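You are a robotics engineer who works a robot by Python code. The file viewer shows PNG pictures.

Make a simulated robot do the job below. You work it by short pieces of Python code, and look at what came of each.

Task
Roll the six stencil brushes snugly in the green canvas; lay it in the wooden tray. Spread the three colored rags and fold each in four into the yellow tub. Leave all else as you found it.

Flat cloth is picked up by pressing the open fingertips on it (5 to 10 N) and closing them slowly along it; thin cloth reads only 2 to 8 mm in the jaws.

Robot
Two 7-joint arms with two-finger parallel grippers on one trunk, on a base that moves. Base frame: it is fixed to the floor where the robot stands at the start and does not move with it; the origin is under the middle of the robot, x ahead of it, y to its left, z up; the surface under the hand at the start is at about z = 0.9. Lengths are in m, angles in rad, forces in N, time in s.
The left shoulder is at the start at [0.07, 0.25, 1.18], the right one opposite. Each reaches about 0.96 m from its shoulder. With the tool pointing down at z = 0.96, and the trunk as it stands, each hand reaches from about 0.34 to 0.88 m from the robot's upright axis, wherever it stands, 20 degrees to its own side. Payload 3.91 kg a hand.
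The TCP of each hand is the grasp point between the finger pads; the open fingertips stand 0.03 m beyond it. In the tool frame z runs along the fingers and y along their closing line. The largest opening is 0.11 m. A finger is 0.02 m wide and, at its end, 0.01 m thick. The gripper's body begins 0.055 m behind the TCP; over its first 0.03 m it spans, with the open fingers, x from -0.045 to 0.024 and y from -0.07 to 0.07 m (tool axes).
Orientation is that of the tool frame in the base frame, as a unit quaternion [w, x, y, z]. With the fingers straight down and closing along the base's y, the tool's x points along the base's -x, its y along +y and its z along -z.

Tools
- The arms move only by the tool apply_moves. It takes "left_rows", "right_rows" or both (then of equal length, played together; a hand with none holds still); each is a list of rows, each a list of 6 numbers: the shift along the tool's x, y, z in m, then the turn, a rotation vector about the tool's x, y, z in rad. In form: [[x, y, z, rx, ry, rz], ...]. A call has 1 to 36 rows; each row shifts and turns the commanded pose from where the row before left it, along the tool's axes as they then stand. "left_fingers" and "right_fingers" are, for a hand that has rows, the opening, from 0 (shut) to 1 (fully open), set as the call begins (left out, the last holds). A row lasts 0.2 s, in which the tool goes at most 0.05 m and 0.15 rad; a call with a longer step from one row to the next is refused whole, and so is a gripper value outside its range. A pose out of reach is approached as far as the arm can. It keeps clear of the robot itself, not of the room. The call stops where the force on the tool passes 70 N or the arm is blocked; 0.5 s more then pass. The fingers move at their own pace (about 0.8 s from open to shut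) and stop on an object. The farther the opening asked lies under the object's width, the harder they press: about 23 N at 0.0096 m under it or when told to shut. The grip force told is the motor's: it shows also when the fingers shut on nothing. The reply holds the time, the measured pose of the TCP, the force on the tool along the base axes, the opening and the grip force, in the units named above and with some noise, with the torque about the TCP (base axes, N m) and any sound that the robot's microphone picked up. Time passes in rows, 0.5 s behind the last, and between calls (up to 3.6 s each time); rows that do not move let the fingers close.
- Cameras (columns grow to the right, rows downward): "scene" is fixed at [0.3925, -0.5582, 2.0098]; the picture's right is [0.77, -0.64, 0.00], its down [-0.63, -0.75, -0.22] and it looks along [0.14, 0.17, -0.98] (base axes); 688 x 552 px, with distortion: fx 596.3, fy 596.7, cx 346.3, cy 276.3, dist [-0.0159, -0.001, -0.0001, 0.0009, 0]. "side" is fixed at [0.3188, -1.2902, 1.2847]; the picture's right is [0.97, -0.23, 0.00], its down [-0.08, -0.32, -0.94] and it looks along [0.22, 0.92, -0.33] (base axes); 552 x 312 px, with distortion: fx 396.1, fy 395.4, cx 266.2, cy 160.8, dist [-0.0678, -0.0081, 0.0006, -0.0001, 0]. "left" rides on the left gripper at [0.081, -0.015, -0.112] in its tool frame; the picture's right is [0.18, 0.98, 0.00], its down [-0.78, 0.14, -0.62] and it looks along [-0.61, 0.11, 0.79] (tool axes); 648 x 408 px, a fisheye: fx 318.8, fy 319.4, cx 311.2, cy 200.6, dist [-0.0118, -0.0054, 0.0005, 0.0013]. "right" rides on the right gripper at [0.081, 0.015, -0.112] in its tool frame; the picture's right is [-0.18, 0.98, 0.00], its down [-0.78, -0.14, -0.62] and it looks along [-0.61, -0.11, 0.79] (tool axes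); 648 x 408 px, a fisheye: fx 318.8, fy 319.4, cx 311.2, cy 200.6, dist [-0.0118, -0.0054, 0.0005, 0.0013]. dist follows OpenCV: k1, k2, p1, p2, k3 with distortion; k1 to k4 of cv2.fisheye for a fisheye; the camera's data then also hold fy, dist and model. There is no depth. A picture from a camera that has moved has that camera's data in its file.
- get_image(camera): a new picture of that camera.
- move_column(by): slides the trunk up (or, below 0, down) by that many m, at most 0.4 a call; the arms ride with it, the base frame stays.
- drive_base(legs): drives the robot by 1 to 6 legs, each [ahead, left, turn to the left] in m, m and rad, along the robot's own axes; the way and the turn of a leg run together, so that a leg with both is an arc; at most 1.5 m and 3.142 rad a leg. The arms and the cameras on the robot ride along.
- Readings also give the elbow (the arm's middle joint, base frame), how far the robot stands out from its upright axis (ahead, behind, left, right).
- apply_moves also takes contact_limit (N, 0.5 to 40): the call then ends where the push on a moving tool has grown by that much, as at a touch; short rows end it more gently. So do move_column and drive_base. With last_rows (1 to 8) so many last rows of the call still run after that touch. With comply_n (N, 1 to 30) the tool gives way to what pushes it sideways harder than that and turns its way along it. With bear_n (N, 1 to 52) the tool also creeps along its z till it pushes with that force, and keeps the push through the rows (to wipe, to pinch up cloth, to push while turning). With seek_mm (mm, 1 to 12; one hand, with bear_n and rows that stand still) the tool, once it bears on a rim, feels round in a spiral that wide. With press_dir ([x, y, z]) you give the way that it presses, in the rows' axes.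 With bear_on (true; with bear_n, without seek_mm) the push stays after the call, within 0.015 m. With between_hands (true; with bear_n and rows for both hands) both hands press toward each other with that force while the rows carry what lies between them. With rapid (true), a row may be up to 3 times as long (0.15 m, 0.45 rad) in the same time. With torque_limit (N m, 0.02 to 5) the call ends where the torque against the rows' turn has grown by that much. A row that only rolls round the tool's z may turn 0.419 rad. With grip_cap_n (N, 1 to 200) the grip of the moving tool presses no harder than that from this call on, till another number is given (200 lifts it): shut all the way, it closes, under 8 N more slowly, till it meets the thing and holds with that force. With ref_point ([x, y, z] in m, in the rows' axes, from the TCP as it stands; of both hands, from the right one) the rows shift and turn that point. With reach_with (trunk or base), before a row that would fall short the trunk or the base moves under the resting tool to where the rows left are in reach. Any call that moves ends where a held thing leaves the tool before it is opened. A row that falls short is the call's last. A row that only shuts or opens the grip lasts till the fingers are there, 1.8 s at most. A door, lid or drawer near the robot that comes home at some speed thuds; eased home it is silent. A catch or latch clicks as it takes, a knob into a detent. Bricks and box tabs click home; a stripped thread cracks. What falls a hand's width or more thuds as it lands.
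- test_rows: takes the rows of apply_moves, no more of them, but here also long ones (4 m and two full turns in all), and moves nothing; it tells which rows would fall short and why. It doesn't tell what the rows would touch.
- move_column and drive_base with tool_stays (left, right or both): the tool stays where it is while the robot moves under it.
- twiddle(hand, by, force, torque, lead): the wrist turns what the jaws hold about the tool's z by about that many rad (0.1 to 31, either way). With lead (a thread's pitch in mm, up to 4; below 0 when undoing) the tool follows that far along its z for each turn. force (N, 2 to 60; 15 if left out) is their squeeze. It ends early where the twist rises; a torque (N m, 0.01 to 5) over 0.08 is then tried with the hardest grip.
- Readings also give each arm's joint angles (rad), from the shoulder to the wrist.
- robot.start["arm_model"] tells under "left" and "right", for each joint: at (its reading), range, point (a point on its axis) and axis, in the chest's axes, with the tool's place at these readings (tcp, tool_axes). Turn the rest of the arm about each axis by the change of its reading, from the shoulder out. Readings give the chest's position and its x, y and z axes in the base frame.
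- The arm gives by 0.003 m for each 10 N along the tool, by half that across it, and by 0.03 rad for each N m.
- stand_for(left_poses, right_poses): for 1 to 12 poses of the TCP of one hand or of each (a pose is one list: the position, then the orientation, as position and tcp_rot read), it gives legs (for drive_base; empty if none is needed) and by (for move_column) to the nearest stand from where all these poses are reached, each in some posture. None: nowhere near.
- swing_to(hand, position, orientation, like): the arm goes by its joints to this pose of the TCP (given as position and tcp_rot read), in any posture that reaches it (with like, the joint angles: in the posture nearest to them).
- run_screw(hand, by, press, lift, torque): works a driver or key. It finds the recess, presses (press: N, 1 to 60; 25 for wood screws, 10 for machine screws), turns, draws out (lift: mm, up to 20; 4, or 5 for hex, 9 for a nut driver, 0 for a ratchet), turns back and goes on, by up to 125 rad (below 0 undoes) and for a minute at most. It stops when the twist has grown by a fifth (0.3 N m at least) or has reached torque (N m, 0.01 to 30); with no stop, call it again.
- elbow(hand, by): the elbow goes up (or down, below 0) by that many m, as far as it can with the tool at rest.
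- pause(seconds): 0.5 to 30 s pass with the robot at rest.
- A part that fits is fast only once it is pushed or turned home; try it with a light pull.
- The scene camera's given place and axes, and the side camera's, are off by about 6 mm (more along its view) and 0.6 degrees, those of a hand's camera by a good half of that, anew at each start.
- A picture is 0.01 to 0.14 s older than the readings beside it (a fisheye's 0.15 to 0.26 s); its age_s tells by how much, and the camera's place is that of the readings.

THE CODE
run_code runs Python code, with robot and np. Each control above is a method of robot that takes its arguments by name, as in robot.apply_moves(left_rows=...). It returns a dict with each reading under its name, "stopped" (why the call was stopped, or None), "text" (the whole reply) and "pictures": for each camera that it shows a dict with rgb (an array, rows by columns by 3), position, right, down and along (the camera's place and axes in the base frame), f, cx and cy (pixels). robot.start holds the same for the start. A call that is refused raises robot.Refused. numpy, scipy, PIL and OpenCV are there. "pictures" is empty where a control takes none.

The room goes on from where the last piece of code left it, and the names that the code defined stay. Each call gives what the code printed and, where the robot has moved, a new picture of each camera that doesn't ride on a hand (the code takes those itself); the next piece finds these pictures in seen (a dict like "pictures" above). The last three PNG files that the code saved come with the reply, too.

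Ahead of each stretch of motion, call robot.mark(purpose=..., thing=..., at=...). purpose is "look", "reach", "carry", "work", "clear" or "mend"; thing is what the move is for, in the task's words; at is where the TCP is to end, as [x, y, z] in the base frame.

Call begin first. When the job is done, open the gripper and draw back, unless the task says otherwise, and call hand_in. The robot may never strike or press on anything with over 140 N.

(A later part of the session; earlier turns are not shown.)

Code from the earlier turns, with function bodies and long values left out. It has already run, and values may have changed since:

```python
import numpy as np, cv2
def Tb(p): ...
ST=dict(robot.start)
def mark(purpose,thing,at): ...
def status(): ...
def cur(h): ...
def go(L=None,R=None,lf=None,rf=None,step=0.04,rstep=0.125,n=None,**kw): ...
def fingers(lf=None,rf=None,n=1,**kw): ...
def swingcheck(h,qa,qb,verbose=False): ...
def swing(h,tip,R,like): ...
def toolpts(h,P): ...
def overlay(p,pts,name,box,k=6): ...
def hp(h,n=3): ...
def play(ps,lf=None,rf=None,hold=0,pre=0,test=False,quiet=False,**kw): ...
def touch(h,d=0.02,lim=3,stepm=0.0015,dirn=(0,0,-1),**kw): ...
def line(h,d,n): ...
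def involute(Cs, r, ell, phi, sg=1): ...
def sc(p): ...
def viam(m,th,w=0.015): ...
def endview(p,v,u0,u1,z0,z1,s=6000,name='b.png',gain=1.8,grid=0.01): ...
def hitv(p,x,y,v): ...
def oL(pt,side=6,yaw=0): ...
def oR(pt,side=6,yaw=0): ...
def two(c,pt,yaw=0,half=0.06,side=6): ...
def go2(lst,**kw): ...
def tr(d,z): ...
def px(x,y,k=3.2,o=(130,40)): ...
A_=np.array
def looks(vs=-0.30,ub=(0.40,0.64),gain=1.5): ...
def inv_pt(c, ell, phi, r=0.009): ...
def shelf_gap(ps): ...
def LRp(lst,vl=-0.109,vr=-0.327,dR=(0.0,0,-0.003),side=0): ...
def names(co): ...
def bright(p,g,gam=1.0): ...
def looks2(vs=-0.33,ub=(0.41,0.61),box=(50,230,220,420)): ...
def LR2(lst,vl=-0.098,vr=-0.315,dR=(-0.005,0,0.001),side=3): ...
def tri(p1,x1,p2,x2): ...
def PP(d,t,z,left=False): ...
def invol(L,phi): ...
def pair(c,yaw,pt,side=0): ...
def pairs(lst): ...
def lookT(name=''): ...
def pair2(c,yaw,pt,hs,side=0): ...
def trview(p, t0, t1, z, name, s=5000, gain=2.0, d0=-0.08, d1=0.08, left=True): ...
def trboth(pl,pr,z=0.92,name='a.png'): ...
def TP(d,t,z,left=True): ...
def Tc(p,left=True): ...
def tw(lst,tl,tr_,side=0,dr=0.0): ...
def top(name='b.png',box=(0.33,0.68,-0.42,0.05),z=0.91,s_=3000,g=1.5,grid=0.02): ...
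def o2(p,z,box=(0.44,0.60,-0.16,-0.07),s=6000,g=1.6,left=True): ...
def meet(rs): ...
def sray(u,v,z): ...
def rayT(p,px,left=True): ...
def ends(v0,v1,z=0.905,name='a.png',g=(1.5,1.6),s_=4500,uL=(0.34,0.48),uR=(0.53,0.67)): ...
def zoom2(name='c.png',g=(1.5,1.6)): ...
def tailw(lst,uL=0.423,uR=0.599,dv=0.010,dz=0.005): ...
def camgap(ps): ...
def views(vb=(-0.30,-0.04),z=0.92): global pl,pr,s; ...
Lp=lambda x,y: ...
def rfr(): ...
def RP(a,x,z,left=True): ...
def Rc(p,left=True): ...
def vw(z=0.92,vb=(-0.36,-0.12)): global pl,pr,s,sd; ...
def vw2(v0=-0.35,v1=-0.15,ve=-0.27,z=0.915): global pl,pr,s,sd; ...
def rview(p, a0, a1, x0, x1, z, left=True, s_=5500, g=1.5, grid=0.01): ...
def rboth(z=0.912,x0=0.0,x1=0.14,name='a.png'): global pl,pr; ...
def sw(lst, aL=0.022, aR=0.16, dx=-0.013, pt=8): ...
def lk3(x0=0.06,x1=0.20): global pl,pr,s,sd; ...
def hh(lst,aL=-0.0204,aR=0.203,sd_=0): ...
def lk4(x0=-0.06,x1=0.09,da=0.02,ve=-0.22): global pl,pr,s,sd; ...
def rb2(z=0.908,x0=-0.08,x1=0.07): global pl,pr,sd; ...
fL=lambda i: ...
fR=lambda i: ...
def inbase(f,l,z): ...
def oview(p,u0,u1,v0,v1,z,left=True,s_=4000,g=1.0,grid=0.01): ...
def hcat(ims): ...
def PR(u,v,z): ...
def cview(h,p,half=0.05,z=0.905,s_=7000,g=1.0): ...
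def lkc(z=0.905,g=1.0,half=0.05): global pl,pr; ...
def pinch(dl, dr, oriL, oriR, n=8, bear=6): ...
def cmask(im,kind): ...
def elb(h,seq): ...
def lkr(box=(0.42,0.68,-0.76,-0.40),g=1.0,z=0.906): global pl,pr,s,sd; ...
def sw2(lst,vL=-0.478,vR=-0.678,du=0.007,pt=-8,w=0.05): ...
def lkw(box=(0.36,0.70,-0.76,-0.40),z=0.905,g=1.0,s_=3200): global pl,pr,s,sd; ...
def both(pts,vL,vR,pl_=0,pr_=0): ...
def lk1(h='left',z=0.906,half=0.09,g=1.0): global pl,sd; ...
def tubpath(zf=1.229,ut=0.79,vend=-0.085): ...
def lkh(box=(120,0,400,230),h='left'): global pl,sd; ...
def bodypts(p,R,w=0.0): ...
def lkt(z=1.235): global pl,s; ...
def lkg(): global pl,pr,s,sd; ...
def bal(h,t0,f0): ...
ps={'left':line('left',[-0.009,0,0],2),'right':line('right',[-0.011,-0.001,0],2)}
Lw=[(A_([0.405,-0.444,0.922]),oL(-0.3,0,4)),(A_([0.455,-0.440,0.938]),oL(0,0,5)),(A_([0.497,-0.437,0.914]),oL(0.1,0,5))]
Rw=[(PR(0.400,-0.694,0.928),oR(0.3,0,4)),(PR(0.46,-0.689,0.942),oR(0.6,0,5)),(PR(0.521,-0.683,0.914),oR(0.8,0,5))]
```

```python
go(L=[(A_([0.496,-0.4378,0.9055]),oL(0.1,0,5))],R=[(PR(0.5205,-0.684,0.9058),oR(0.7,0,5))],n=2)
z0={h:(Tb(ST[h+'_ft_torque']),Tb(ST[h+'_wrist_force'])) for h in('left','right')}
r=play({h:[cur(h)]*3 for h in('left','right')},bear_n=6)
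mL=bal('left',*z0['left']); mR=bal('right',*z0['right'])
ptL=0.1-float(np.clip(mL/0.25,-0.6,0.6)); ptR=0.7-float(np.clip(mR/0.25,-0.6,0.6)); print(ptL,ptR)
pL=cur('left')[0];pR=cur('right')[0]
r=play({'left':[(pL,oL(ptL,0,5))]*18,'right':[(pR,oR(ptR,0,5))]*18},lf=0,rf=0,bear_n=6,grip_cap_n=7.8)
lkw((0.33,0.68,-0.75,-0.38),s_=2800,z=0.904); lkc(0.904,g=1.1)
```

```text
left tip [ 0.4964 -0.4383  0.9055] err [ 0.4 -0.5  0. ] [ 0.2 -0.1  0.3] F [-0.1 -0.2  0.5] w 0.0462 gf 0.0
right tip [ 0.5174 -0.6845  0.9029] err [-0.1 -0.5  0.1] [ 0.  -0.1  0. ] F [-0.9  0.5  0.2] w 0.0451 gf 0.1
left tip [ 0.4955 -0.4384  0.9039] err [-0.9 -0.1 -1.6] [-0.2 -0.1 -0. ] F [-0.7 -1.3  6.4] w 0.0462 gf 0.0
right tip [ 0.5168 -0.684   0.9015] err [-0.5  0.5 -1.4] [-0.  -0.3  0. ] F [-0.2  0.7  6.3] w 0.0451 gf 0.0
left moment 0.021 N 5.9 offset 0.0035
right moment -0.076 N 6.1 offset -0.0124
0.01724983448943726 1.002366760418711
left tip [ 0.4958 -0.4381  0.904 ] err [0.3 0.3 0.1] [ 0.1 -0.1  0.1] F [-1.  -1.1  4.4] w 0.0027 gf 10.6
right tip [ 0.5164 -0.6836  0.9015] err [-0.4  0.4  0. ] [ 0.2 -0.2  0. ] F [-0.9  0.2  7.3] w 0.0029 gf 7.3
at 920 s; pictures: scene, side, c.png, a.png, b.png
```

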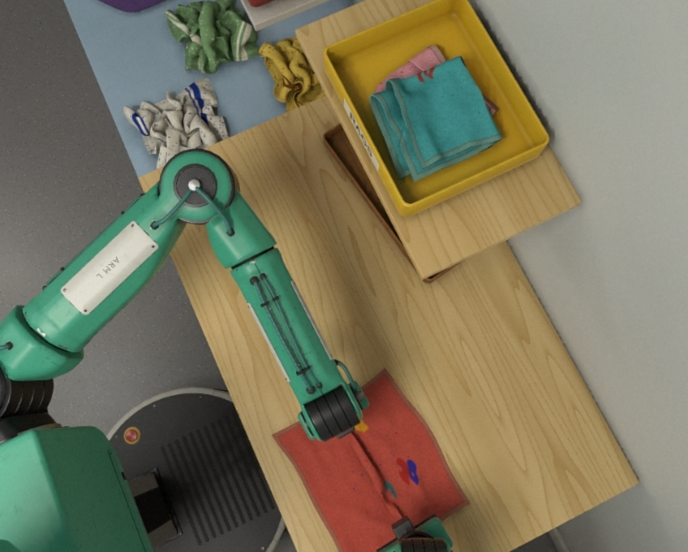

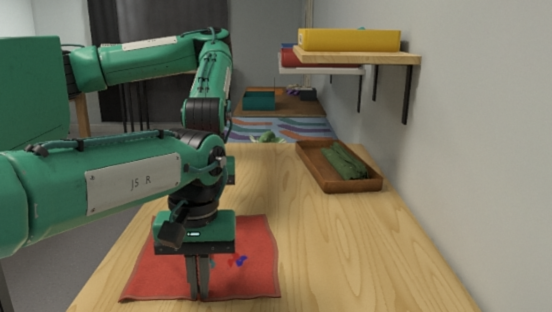

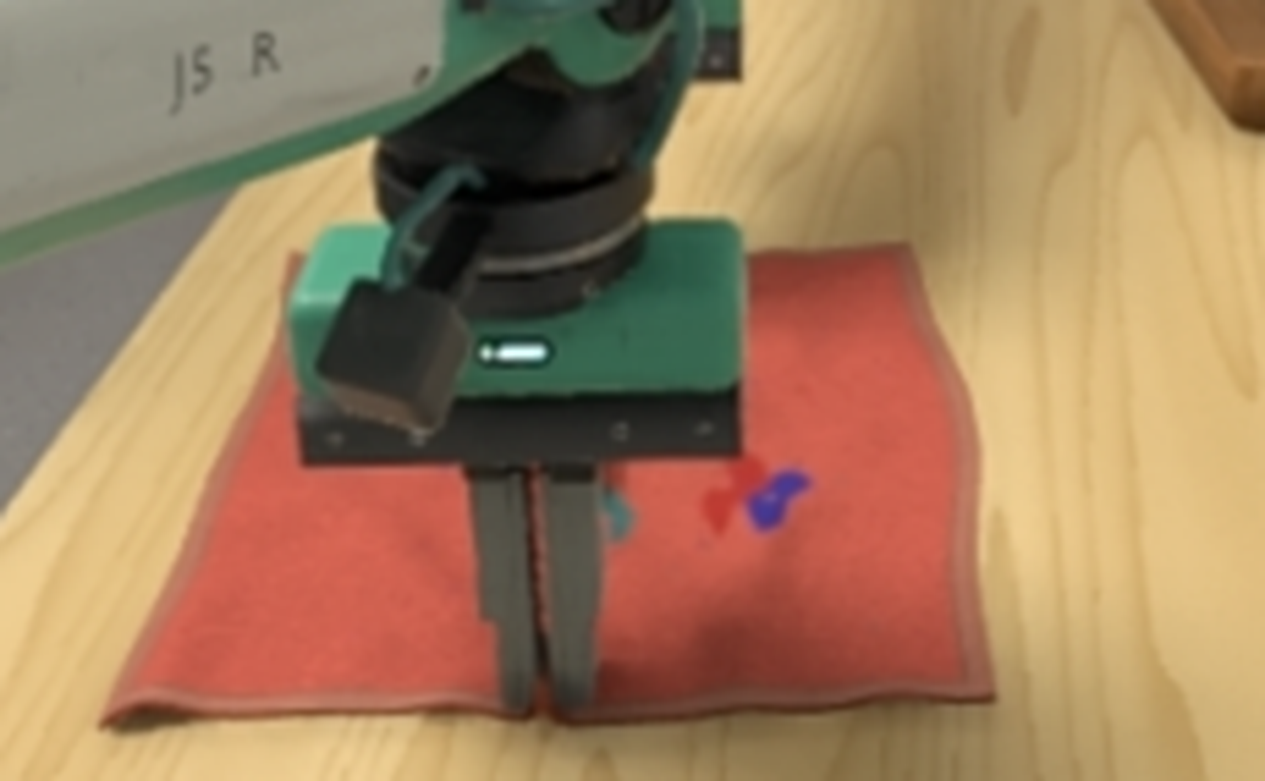

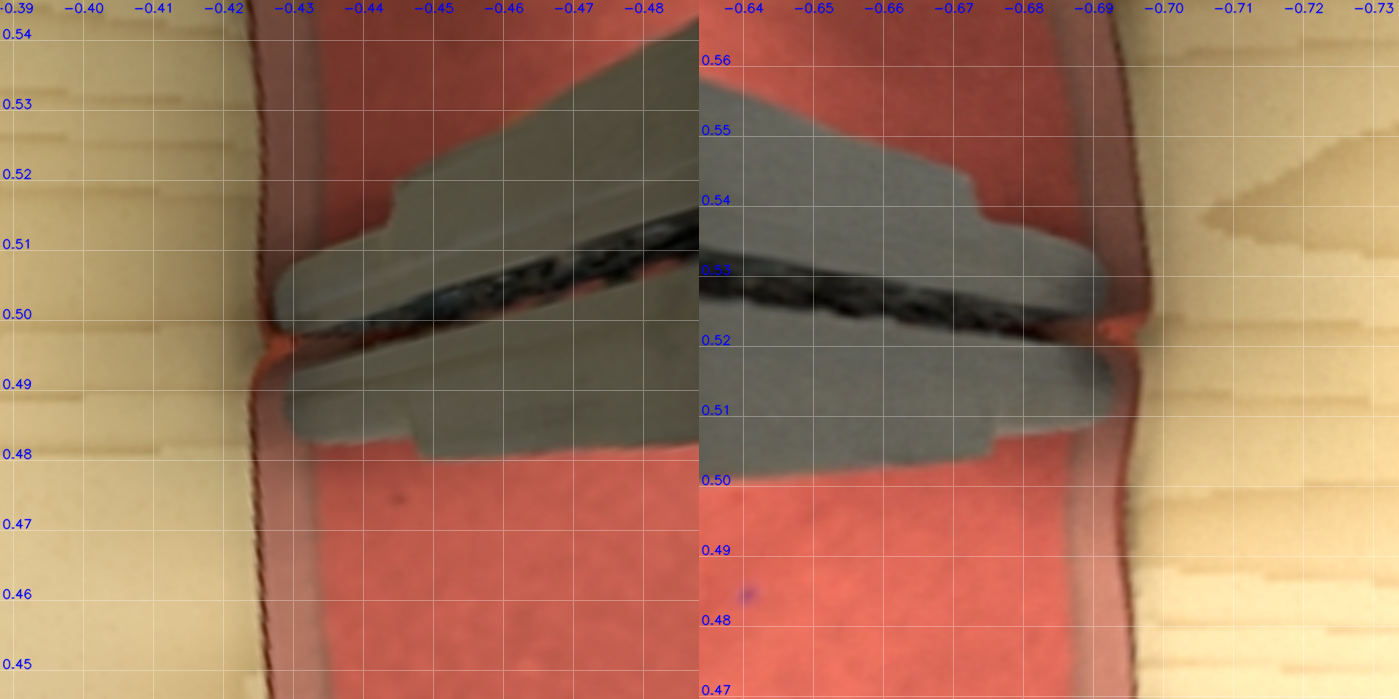

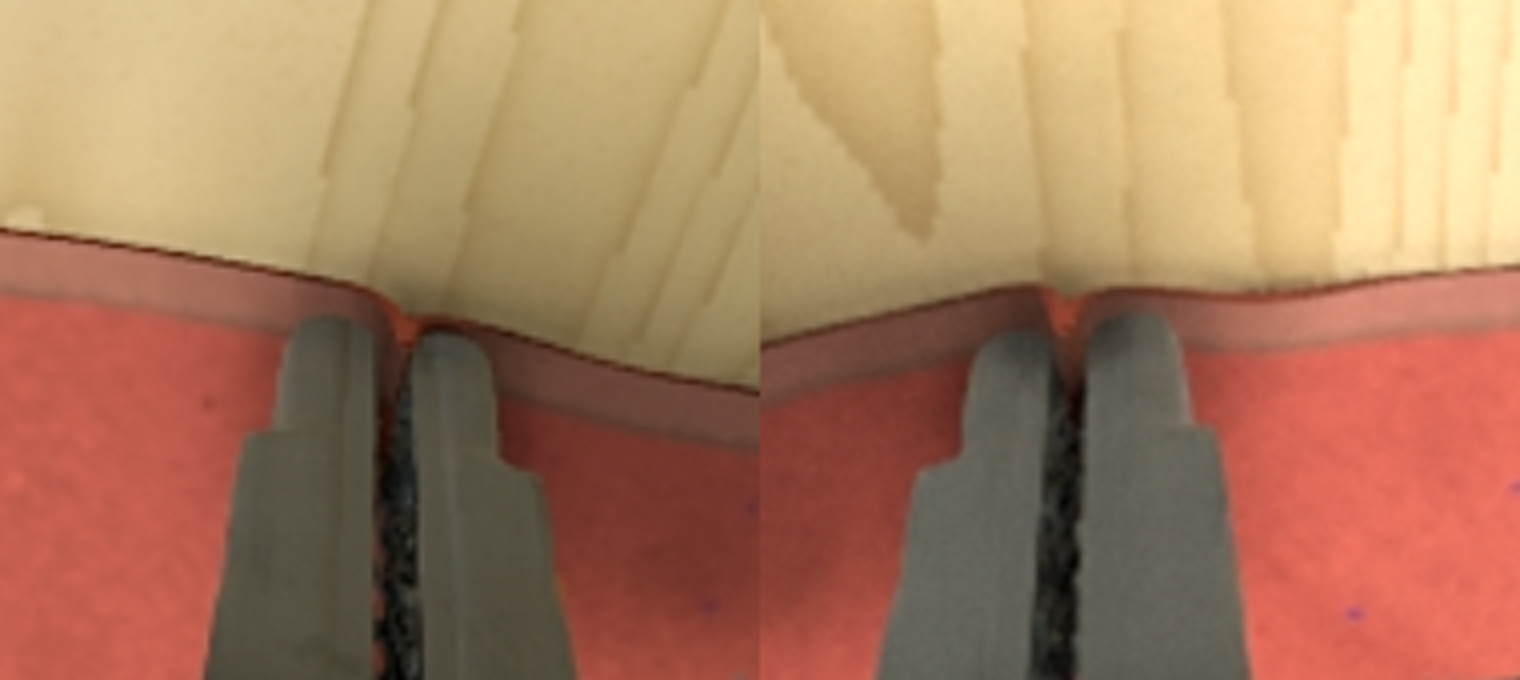

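```python
mark('work','red rag',[0.57,-0.436,0.94])
vL,vR=-0.436,-0.6822
Lw=[(A_([0.490,-0.4375,0.95]),oL(0,0,4)),(A_([0.457,-0.4365,1.02]),oL(0,0,1)),(A_([0.44,vL,1.048]),oL(0,0,0))]
Rw=[(PR(0.508,-0.683,0.95),oR(0.5,0,4)),(PR(0.462,-0.6825,1.02),oR(0,0,1)),(PR(0.44,vR,1.048),oR(0,0,0))]
go(L=Lw,R=Rw,lf=0,rf=0,grip_cap_n=200,step=0.022,hold=3)
lkg()
```

```text
left tip [ 0.4404 -0.4357  1.0463] err [ 0.4  0.3 -1.7] [ 0.1  0.5 -0.2] F [-0.3 -0.5  0.3] w 0.0027 gf 10.8
right tip [ 0.4384 -0.6822  1.0426] err [ 1.4  0.  -2.4] [ 0.1  0.2 -0. ] F [-0.5  0.5  0. ] w 0.0026 gf 23.1
at 923 s; pictures: scene, side, c.png, a.png
```

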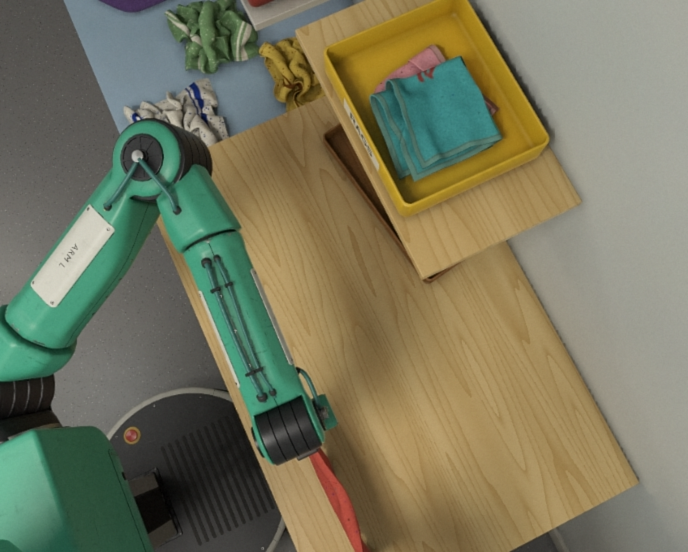

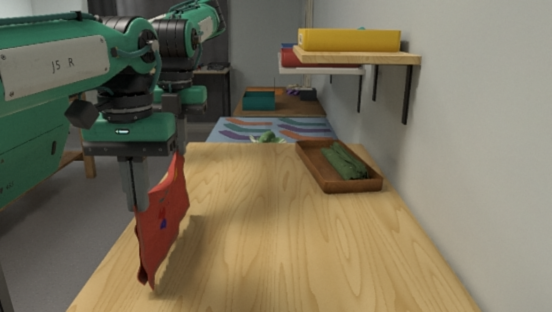

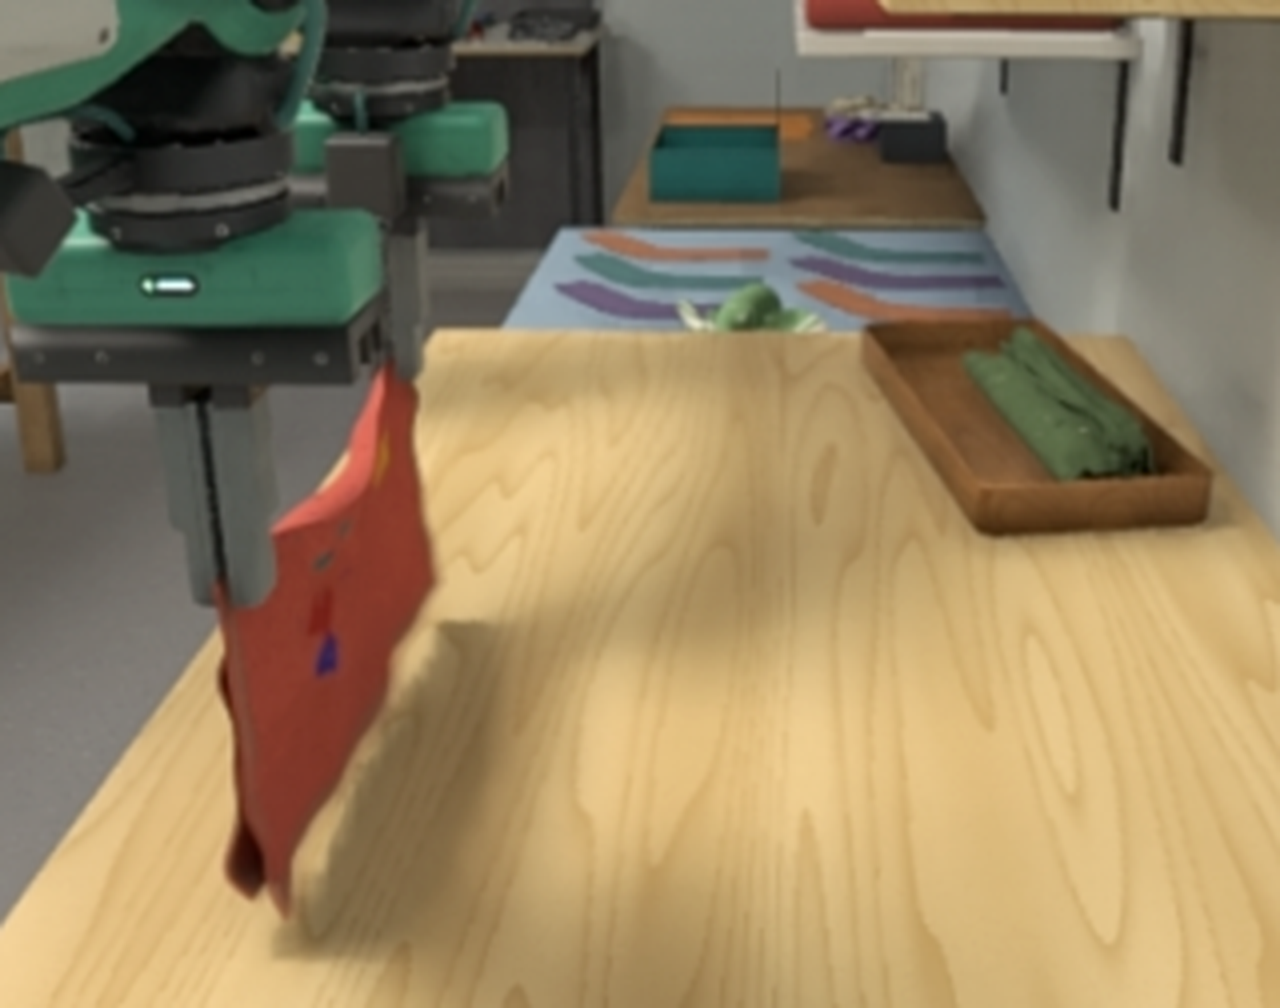

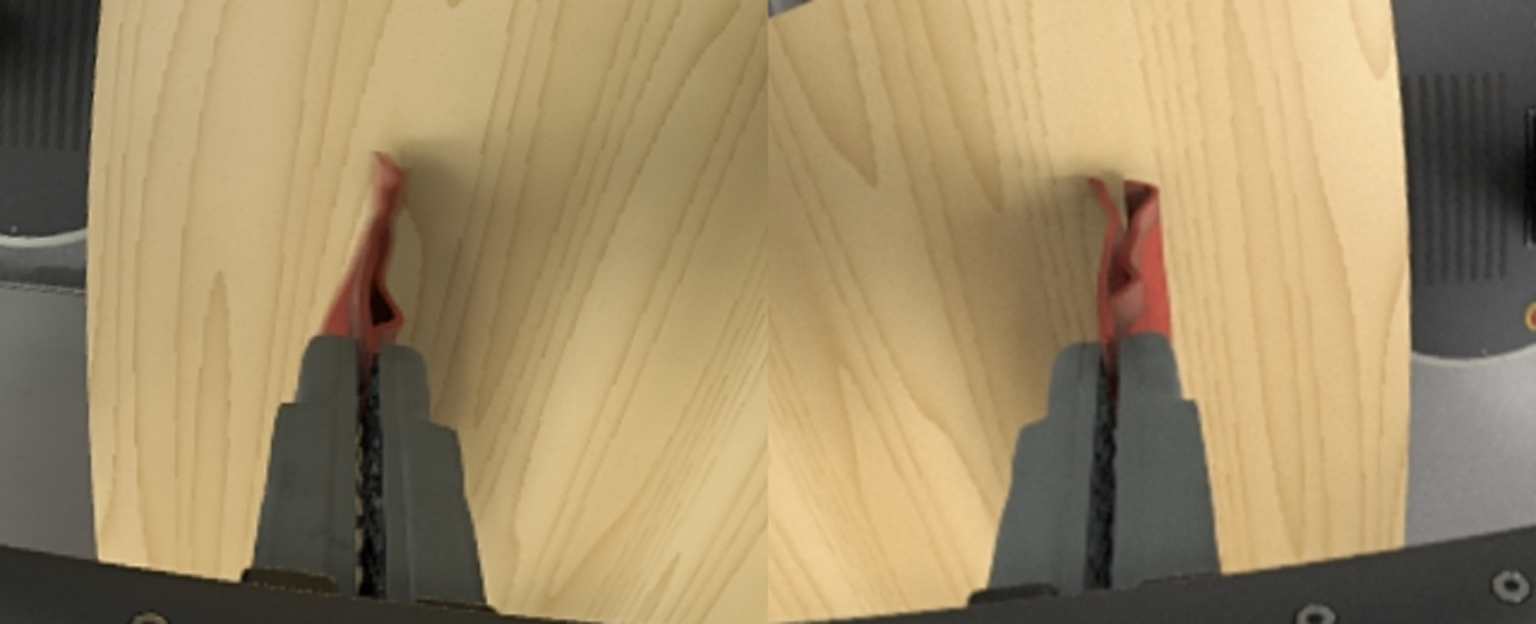

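```python
pts=[(0.48,1.022,3),(0.532,0.972,12),(0.570,0.932,24),(0.585,0.9165,31)]
Lw=[(A_([u,vL,z]),oL(p,0,0)) for u,z,p in pts]; Rw=[(PR(u,vR,z),oR(p,0,0)) for u,z,p in pts]
print(shelf_gap(Lw))
go(L=Lw,R=Rw,step=0.014,hold=1)
lkw((0.39,0.67,-0.73,-0.39),s_=3000,z=0.906,g=1.1)
```

```text
[0.194 0.109 0.078 0.102]
left tip [ 0.586  -0.4366  0.9169] err [ 1.  -0.6  0.4] [-0.4 -0.4 -0.1] F [-0.3 -0.6  0.4] w 0.0027 gf 10.7
right tip [ 0.5821 -0.6832  0.9124] err [ 0.1 -1.  -1.1] [-0.2 -0.   0.1] F [-0.3  1.3  1. ] w 0.0026 gf 23.2
at 928 s; pictures: scene, side, a.png, b.png, c.png
```

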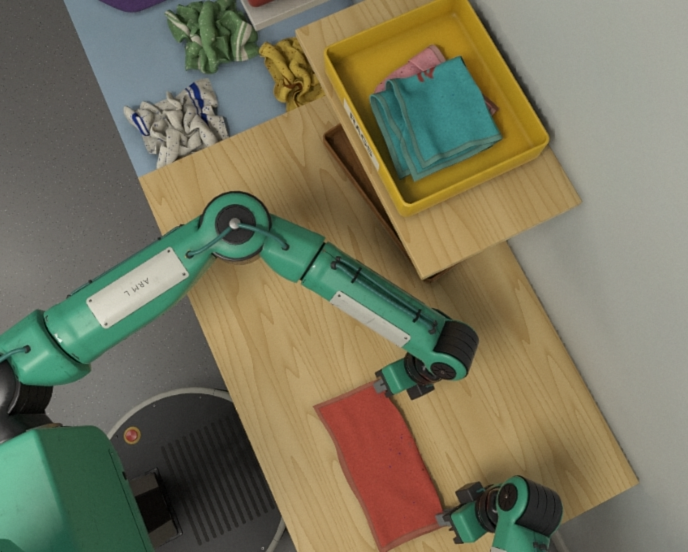

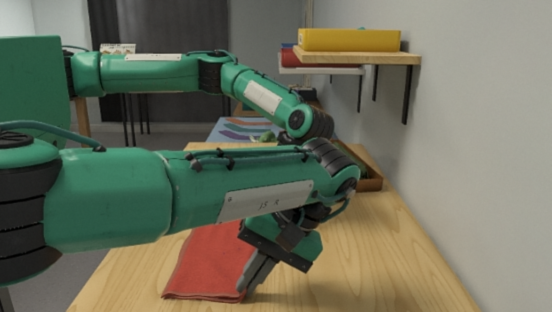

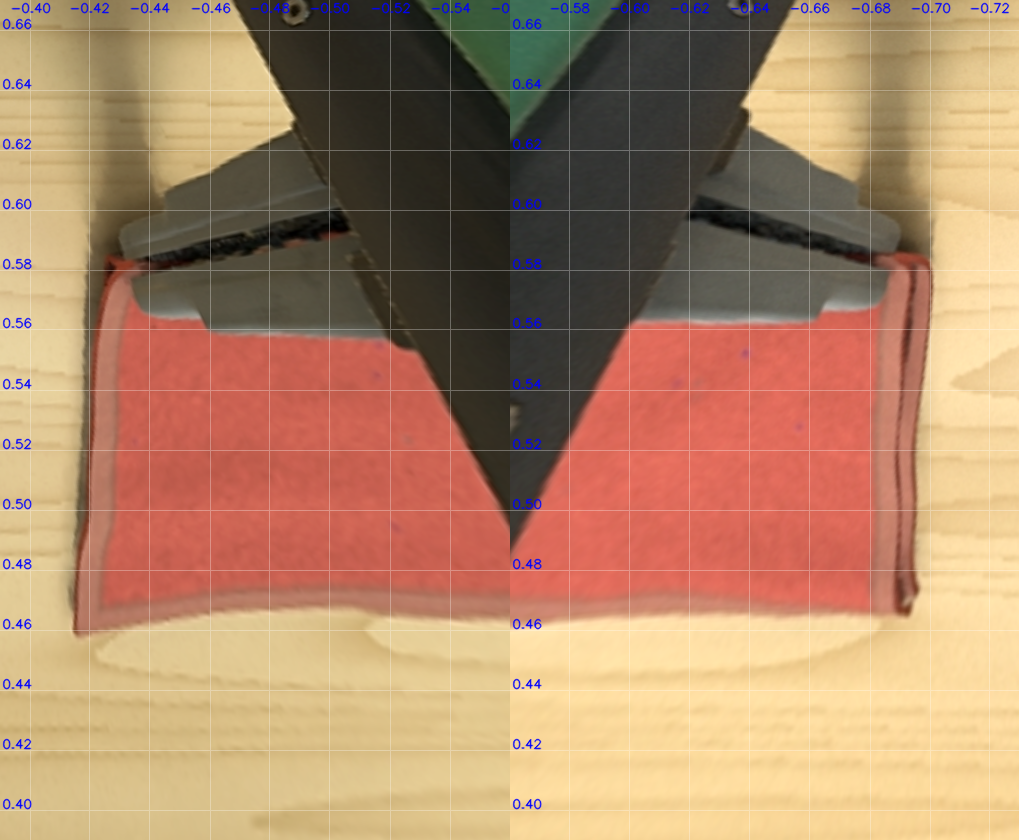

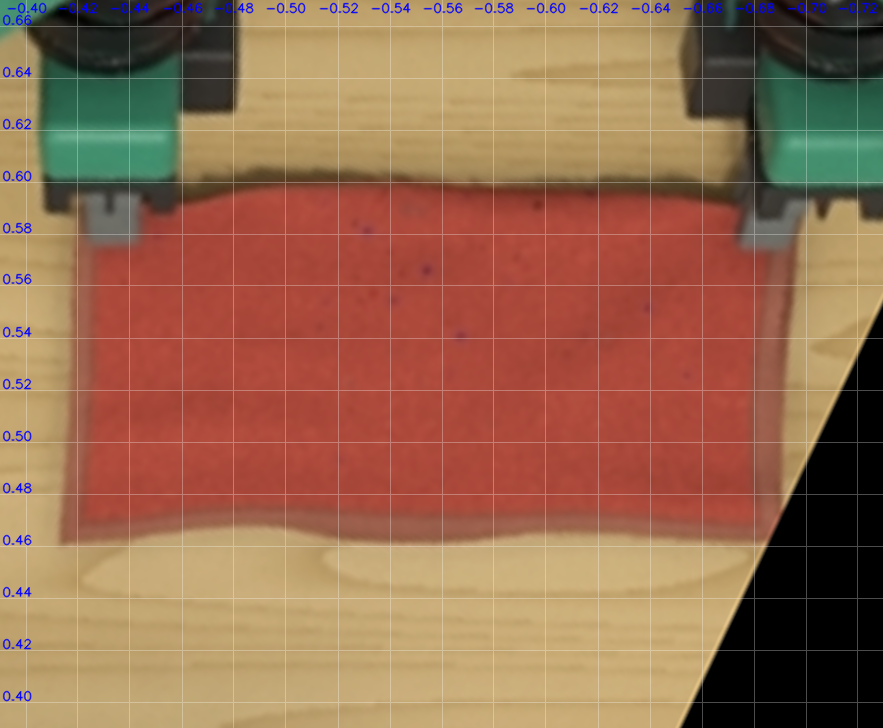

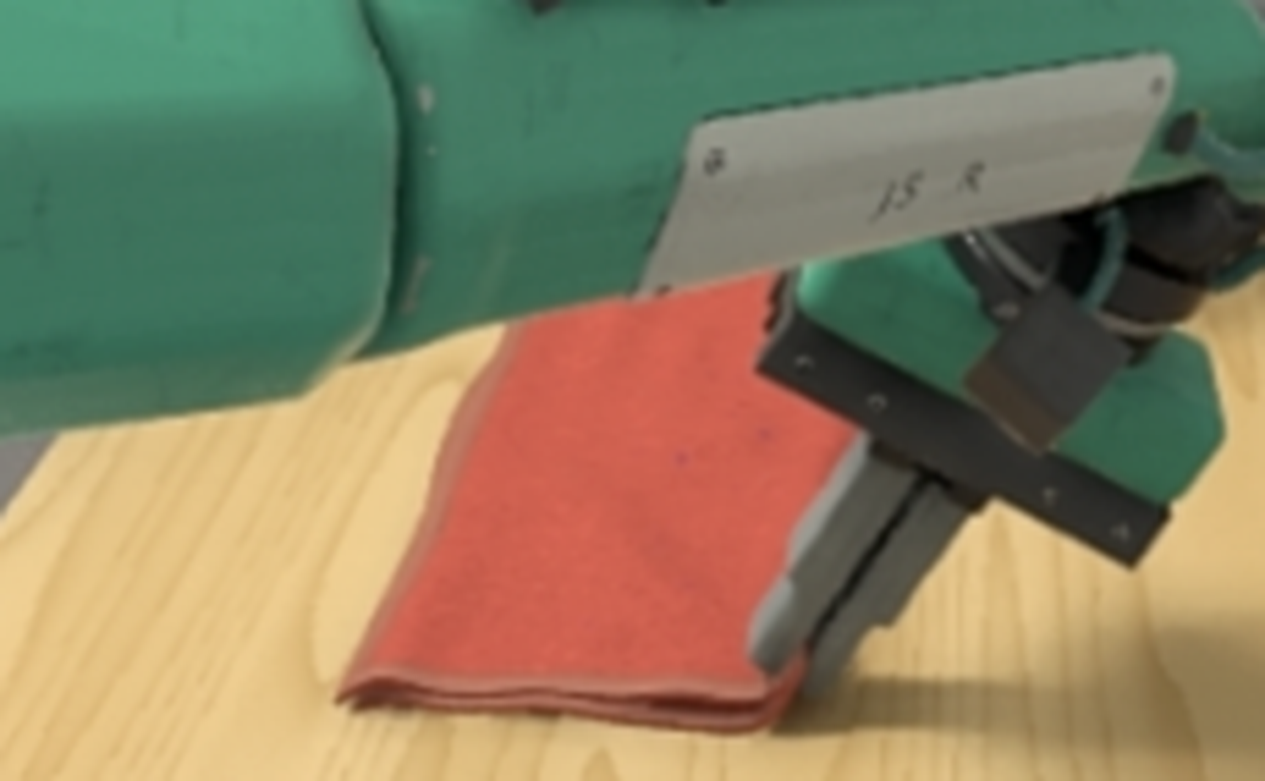

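```python
status()
```

```text
left tip [ 0.586  -0.4366  0.9169] z [-0.51 -0.   -0.86] y [ 0.86 -0.01 -0.51] F [-0.3 -0.6  0.4] w 0.0027 gf 10.7 elb [ 0.48 -0.14  1.17] q [ 1.58  0.23 -1.76  1.22  2.09 -1.69 -0.6 ]
right tip [ 0.5821 -0.6832  0.9124] z [-0.51 -0.   -0.86] y [-0.86  0.    0.51] F [-0.3  1.3  1. ] w 0.0026 gf 23.2 elb [ 0.42 -0.93  1.17] q [ 1.55  0.62 -1.72  1.41  1.96 -1.79 -0.77]
base [ 0.009 -0.463] 0.2 chest z 1.1745 t 927.6 stopped None
at 928 s; pictures: none, as the robot has not moved
```

```python
mark('clear','red rag',[0.605,-0.437,0.947])
ps={}
for h in('left','right'):
    p,R=cur(h); ps[h]=[(p+A_(d),R) for d in [(0.002,0,0.003),(0.006,0,0.006),(0.014,0,0.015),(0.02,0,0.03)]]
play(ps,lf=0.02,rf=0.02)
mark('reach','red rag',[0.53,-0.556,0.965])
go(L=[(A_([0.575,-0.47,0.985]),oL(12,0,35)),(A_([0.53,-0.556,0.965]),oL(0,0,90))],R=[(PR(0.60,-0.74,0.99),oR(15,0,0)),(PR(0.62,-0.785,1.01),oR(0,0,0))],lf=0.0435)
lk1(half=0.16); status()
```

```text
left tip [ 0.6058 -0.4362  0.9464] err [-0.1  0.4 -0.5] [-0.   0.2  0.1] F [-0.1 -0.5  0. ] w 0.0197 gf 0.1
right tip [ 0.6022 -0.6826  0.9423] err [ 0.1  0.7 -0.1] [ 0.4  0.3 -0. ] F [-0.7  1.6  0.7] w 0.0205 gf 0.2
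left tip [ 0.5297 -0.5555  0.9654] err [-0.3  0.5  0.4] [ 0.2 -0.3 -0.1] F [-0.3 -0.2  0.5] w 0.0437 gf 0.0
right tip [ 0.6167 -0.785   1.0081] err [-0.3  0.   1.1] [-0.3 -0.  -0. ] F [-0.8  0.5  0.3] w 0.0205 gf 0.1
left tip [ 0.5297 -0.5555  0.9654] z [ 0.01  0.   -1.  ] y [0. 1. 0.] F [-0.3 -0.2  0.5] w 0.0437 gf 0.0 elb [ 0.46 -0.21  1.31] q [ 1.95  0.04 -1.96  1.62  1.94 -1.2   1.44]
right tip [ 0.6167 -0.785   1.0081] z [ 0.   -0.01 -1.  ] y [-1.  0. -0.] F [-0.8  0.5  0.3] w 0.0205 gf 0.1 elb [ 0.33 -1.02  1.21] q [ 1.74  0.94 -1.65  1.7   1.67 -1.61 -0.81]
base [ 0.009 -0.462] 0.2 chest z 1.1736 t 932.2 stopped None
at 932 s; pictures: scene, side, a.png, b.png, c.png
```

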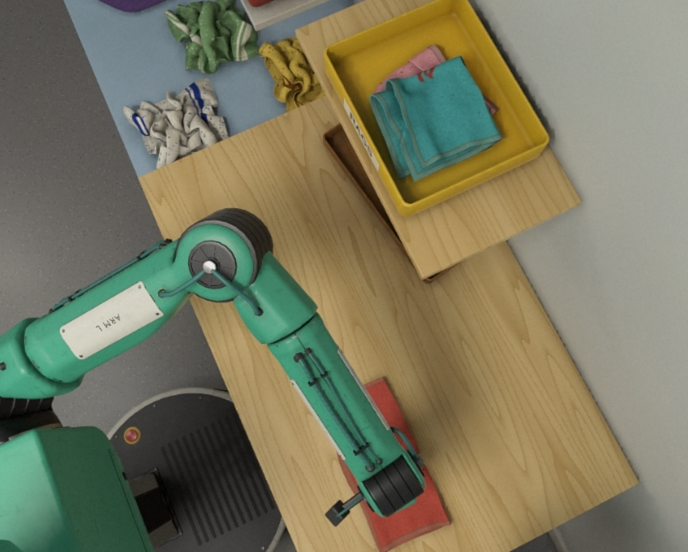

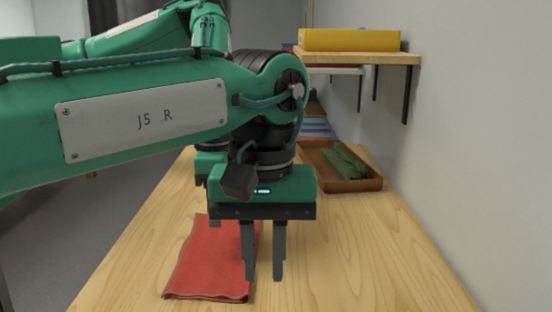

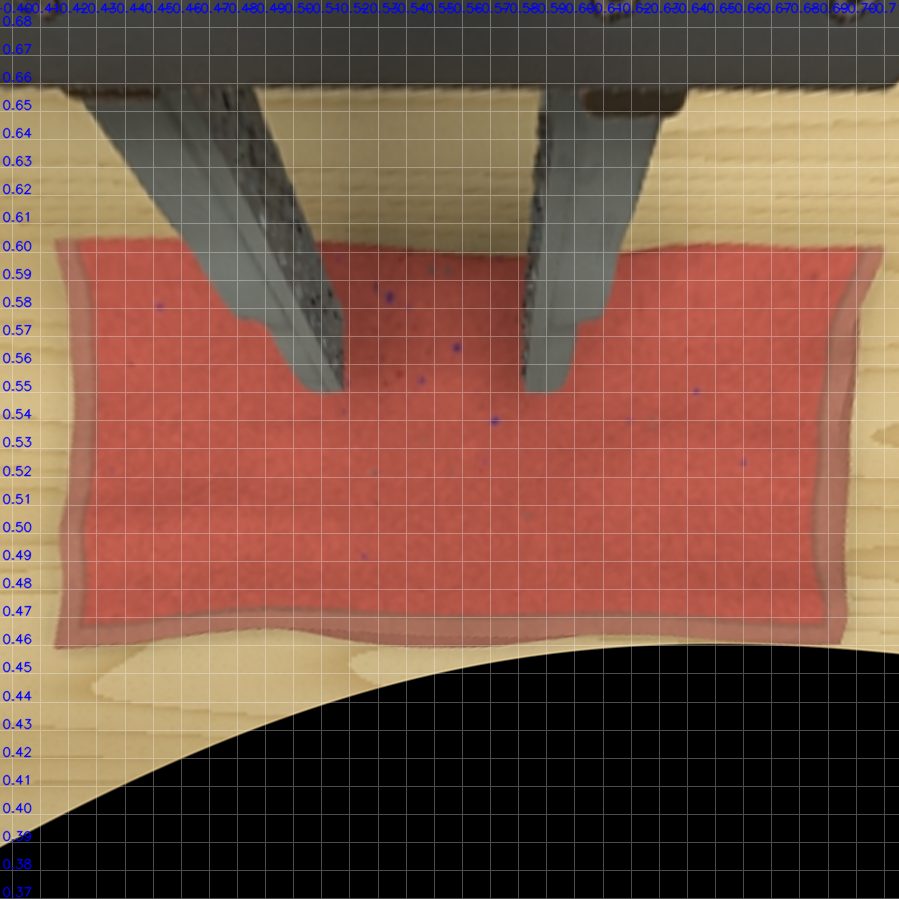

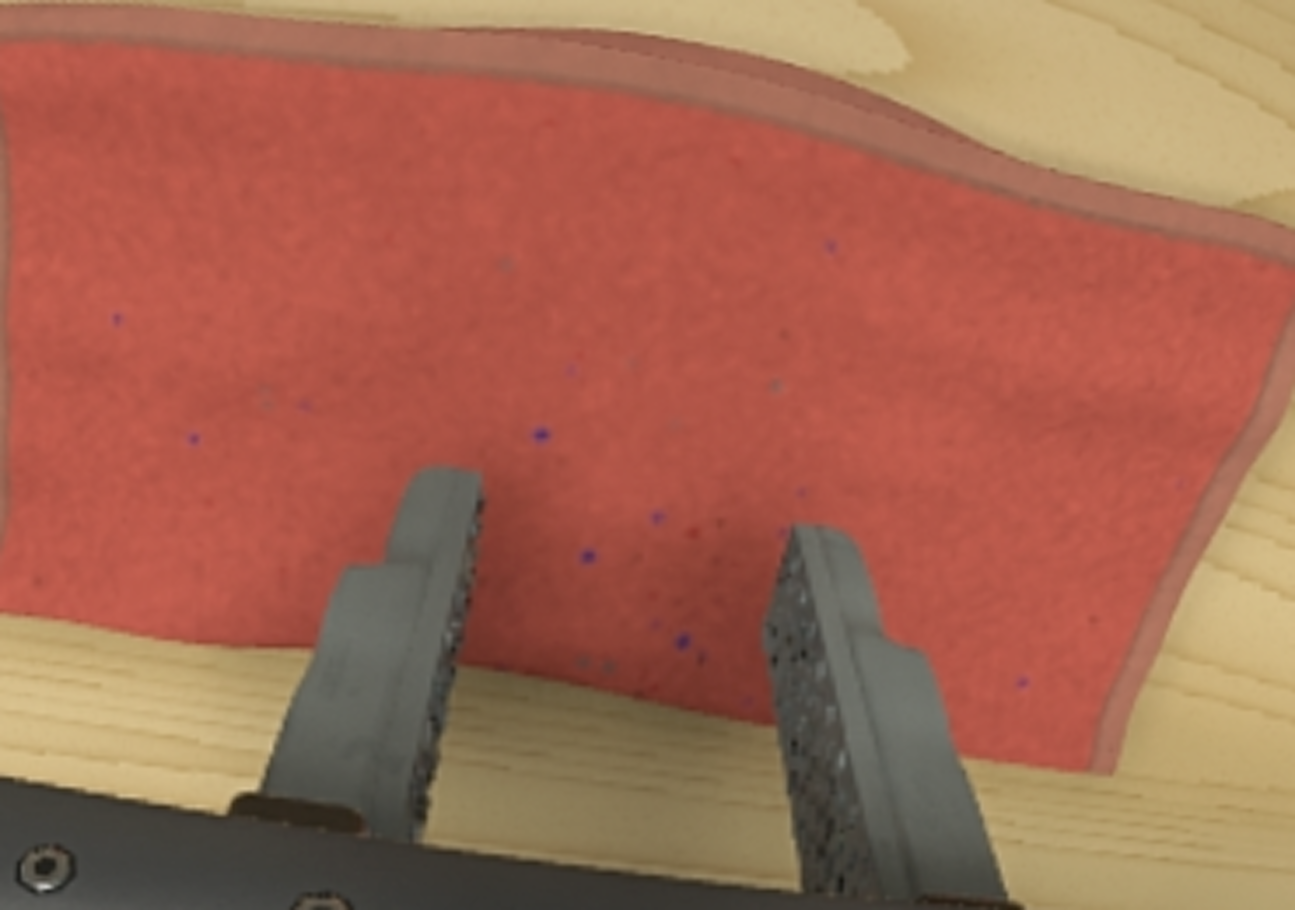

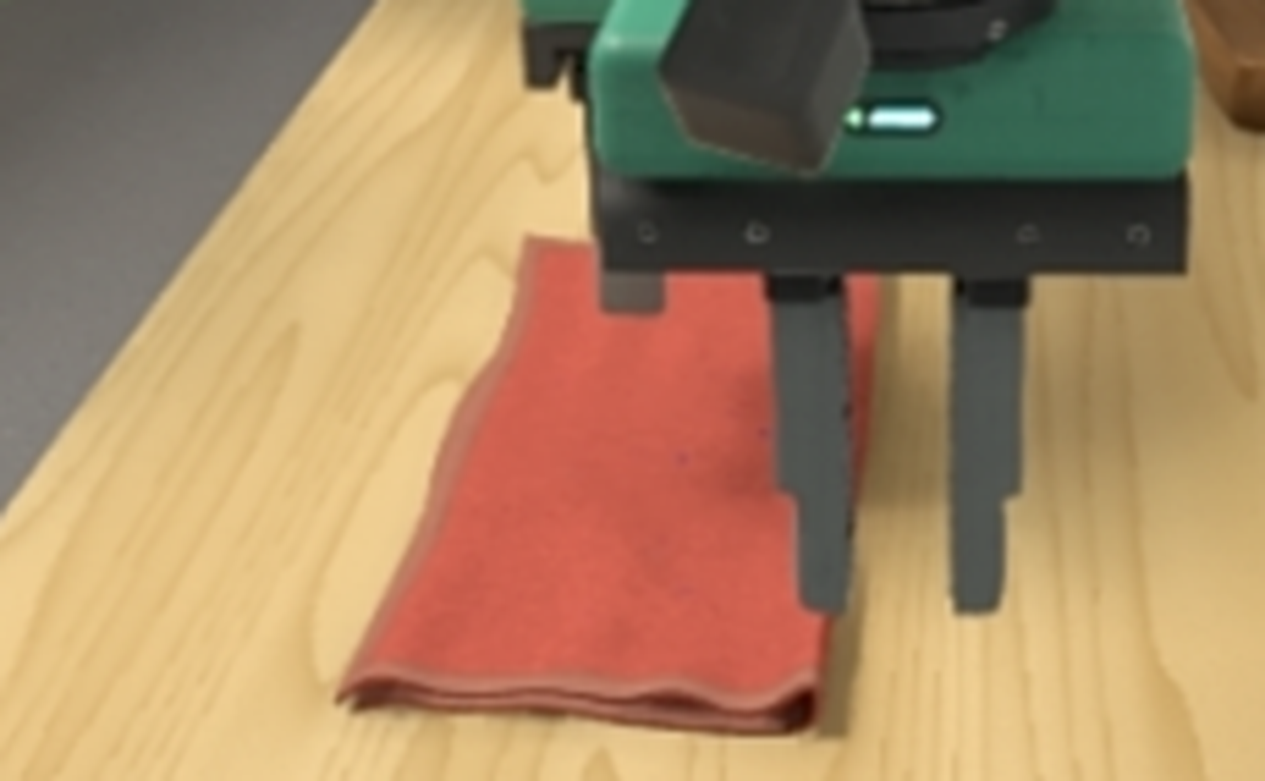

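```python
mark('reach','red rag',[0.53,-0.5585,0.904])
t0=Tb(ST['left_ft_torque']); f0=Tb(ST['left_wrist_force'])
go(L=[(A_([0.53,-0.5585,0.93]),oL(0,0,90)),(A_([0.53,-0.5585,0.9065]),oL(0,0,90))],step=0.02)
play({'left':[cur('left')]*3},bear_n=7)
m=bal('left',t0,f0)
lk1(half=0.09)
```

```text
left tip [ 0.5306 -0.559   0.907 ] err [ 0.6 -0.5  0.5] [ 0.1  0.4 -0.1] F [-0.  -0.3  0.4] w 0.0437 gf 0.1
left tip [ 0.5305 -0.5595  0.9043] err [-0.1 -0.5 -2.7] [-0.3 -0.   0. ] F [ 1.2 -1.   6.8] w 0.0437 gf 0.2
left moment 0.063 N 6.3 offset 0.01
at 934 s; pictures: scene, side, a.png, b.png, c.png
```

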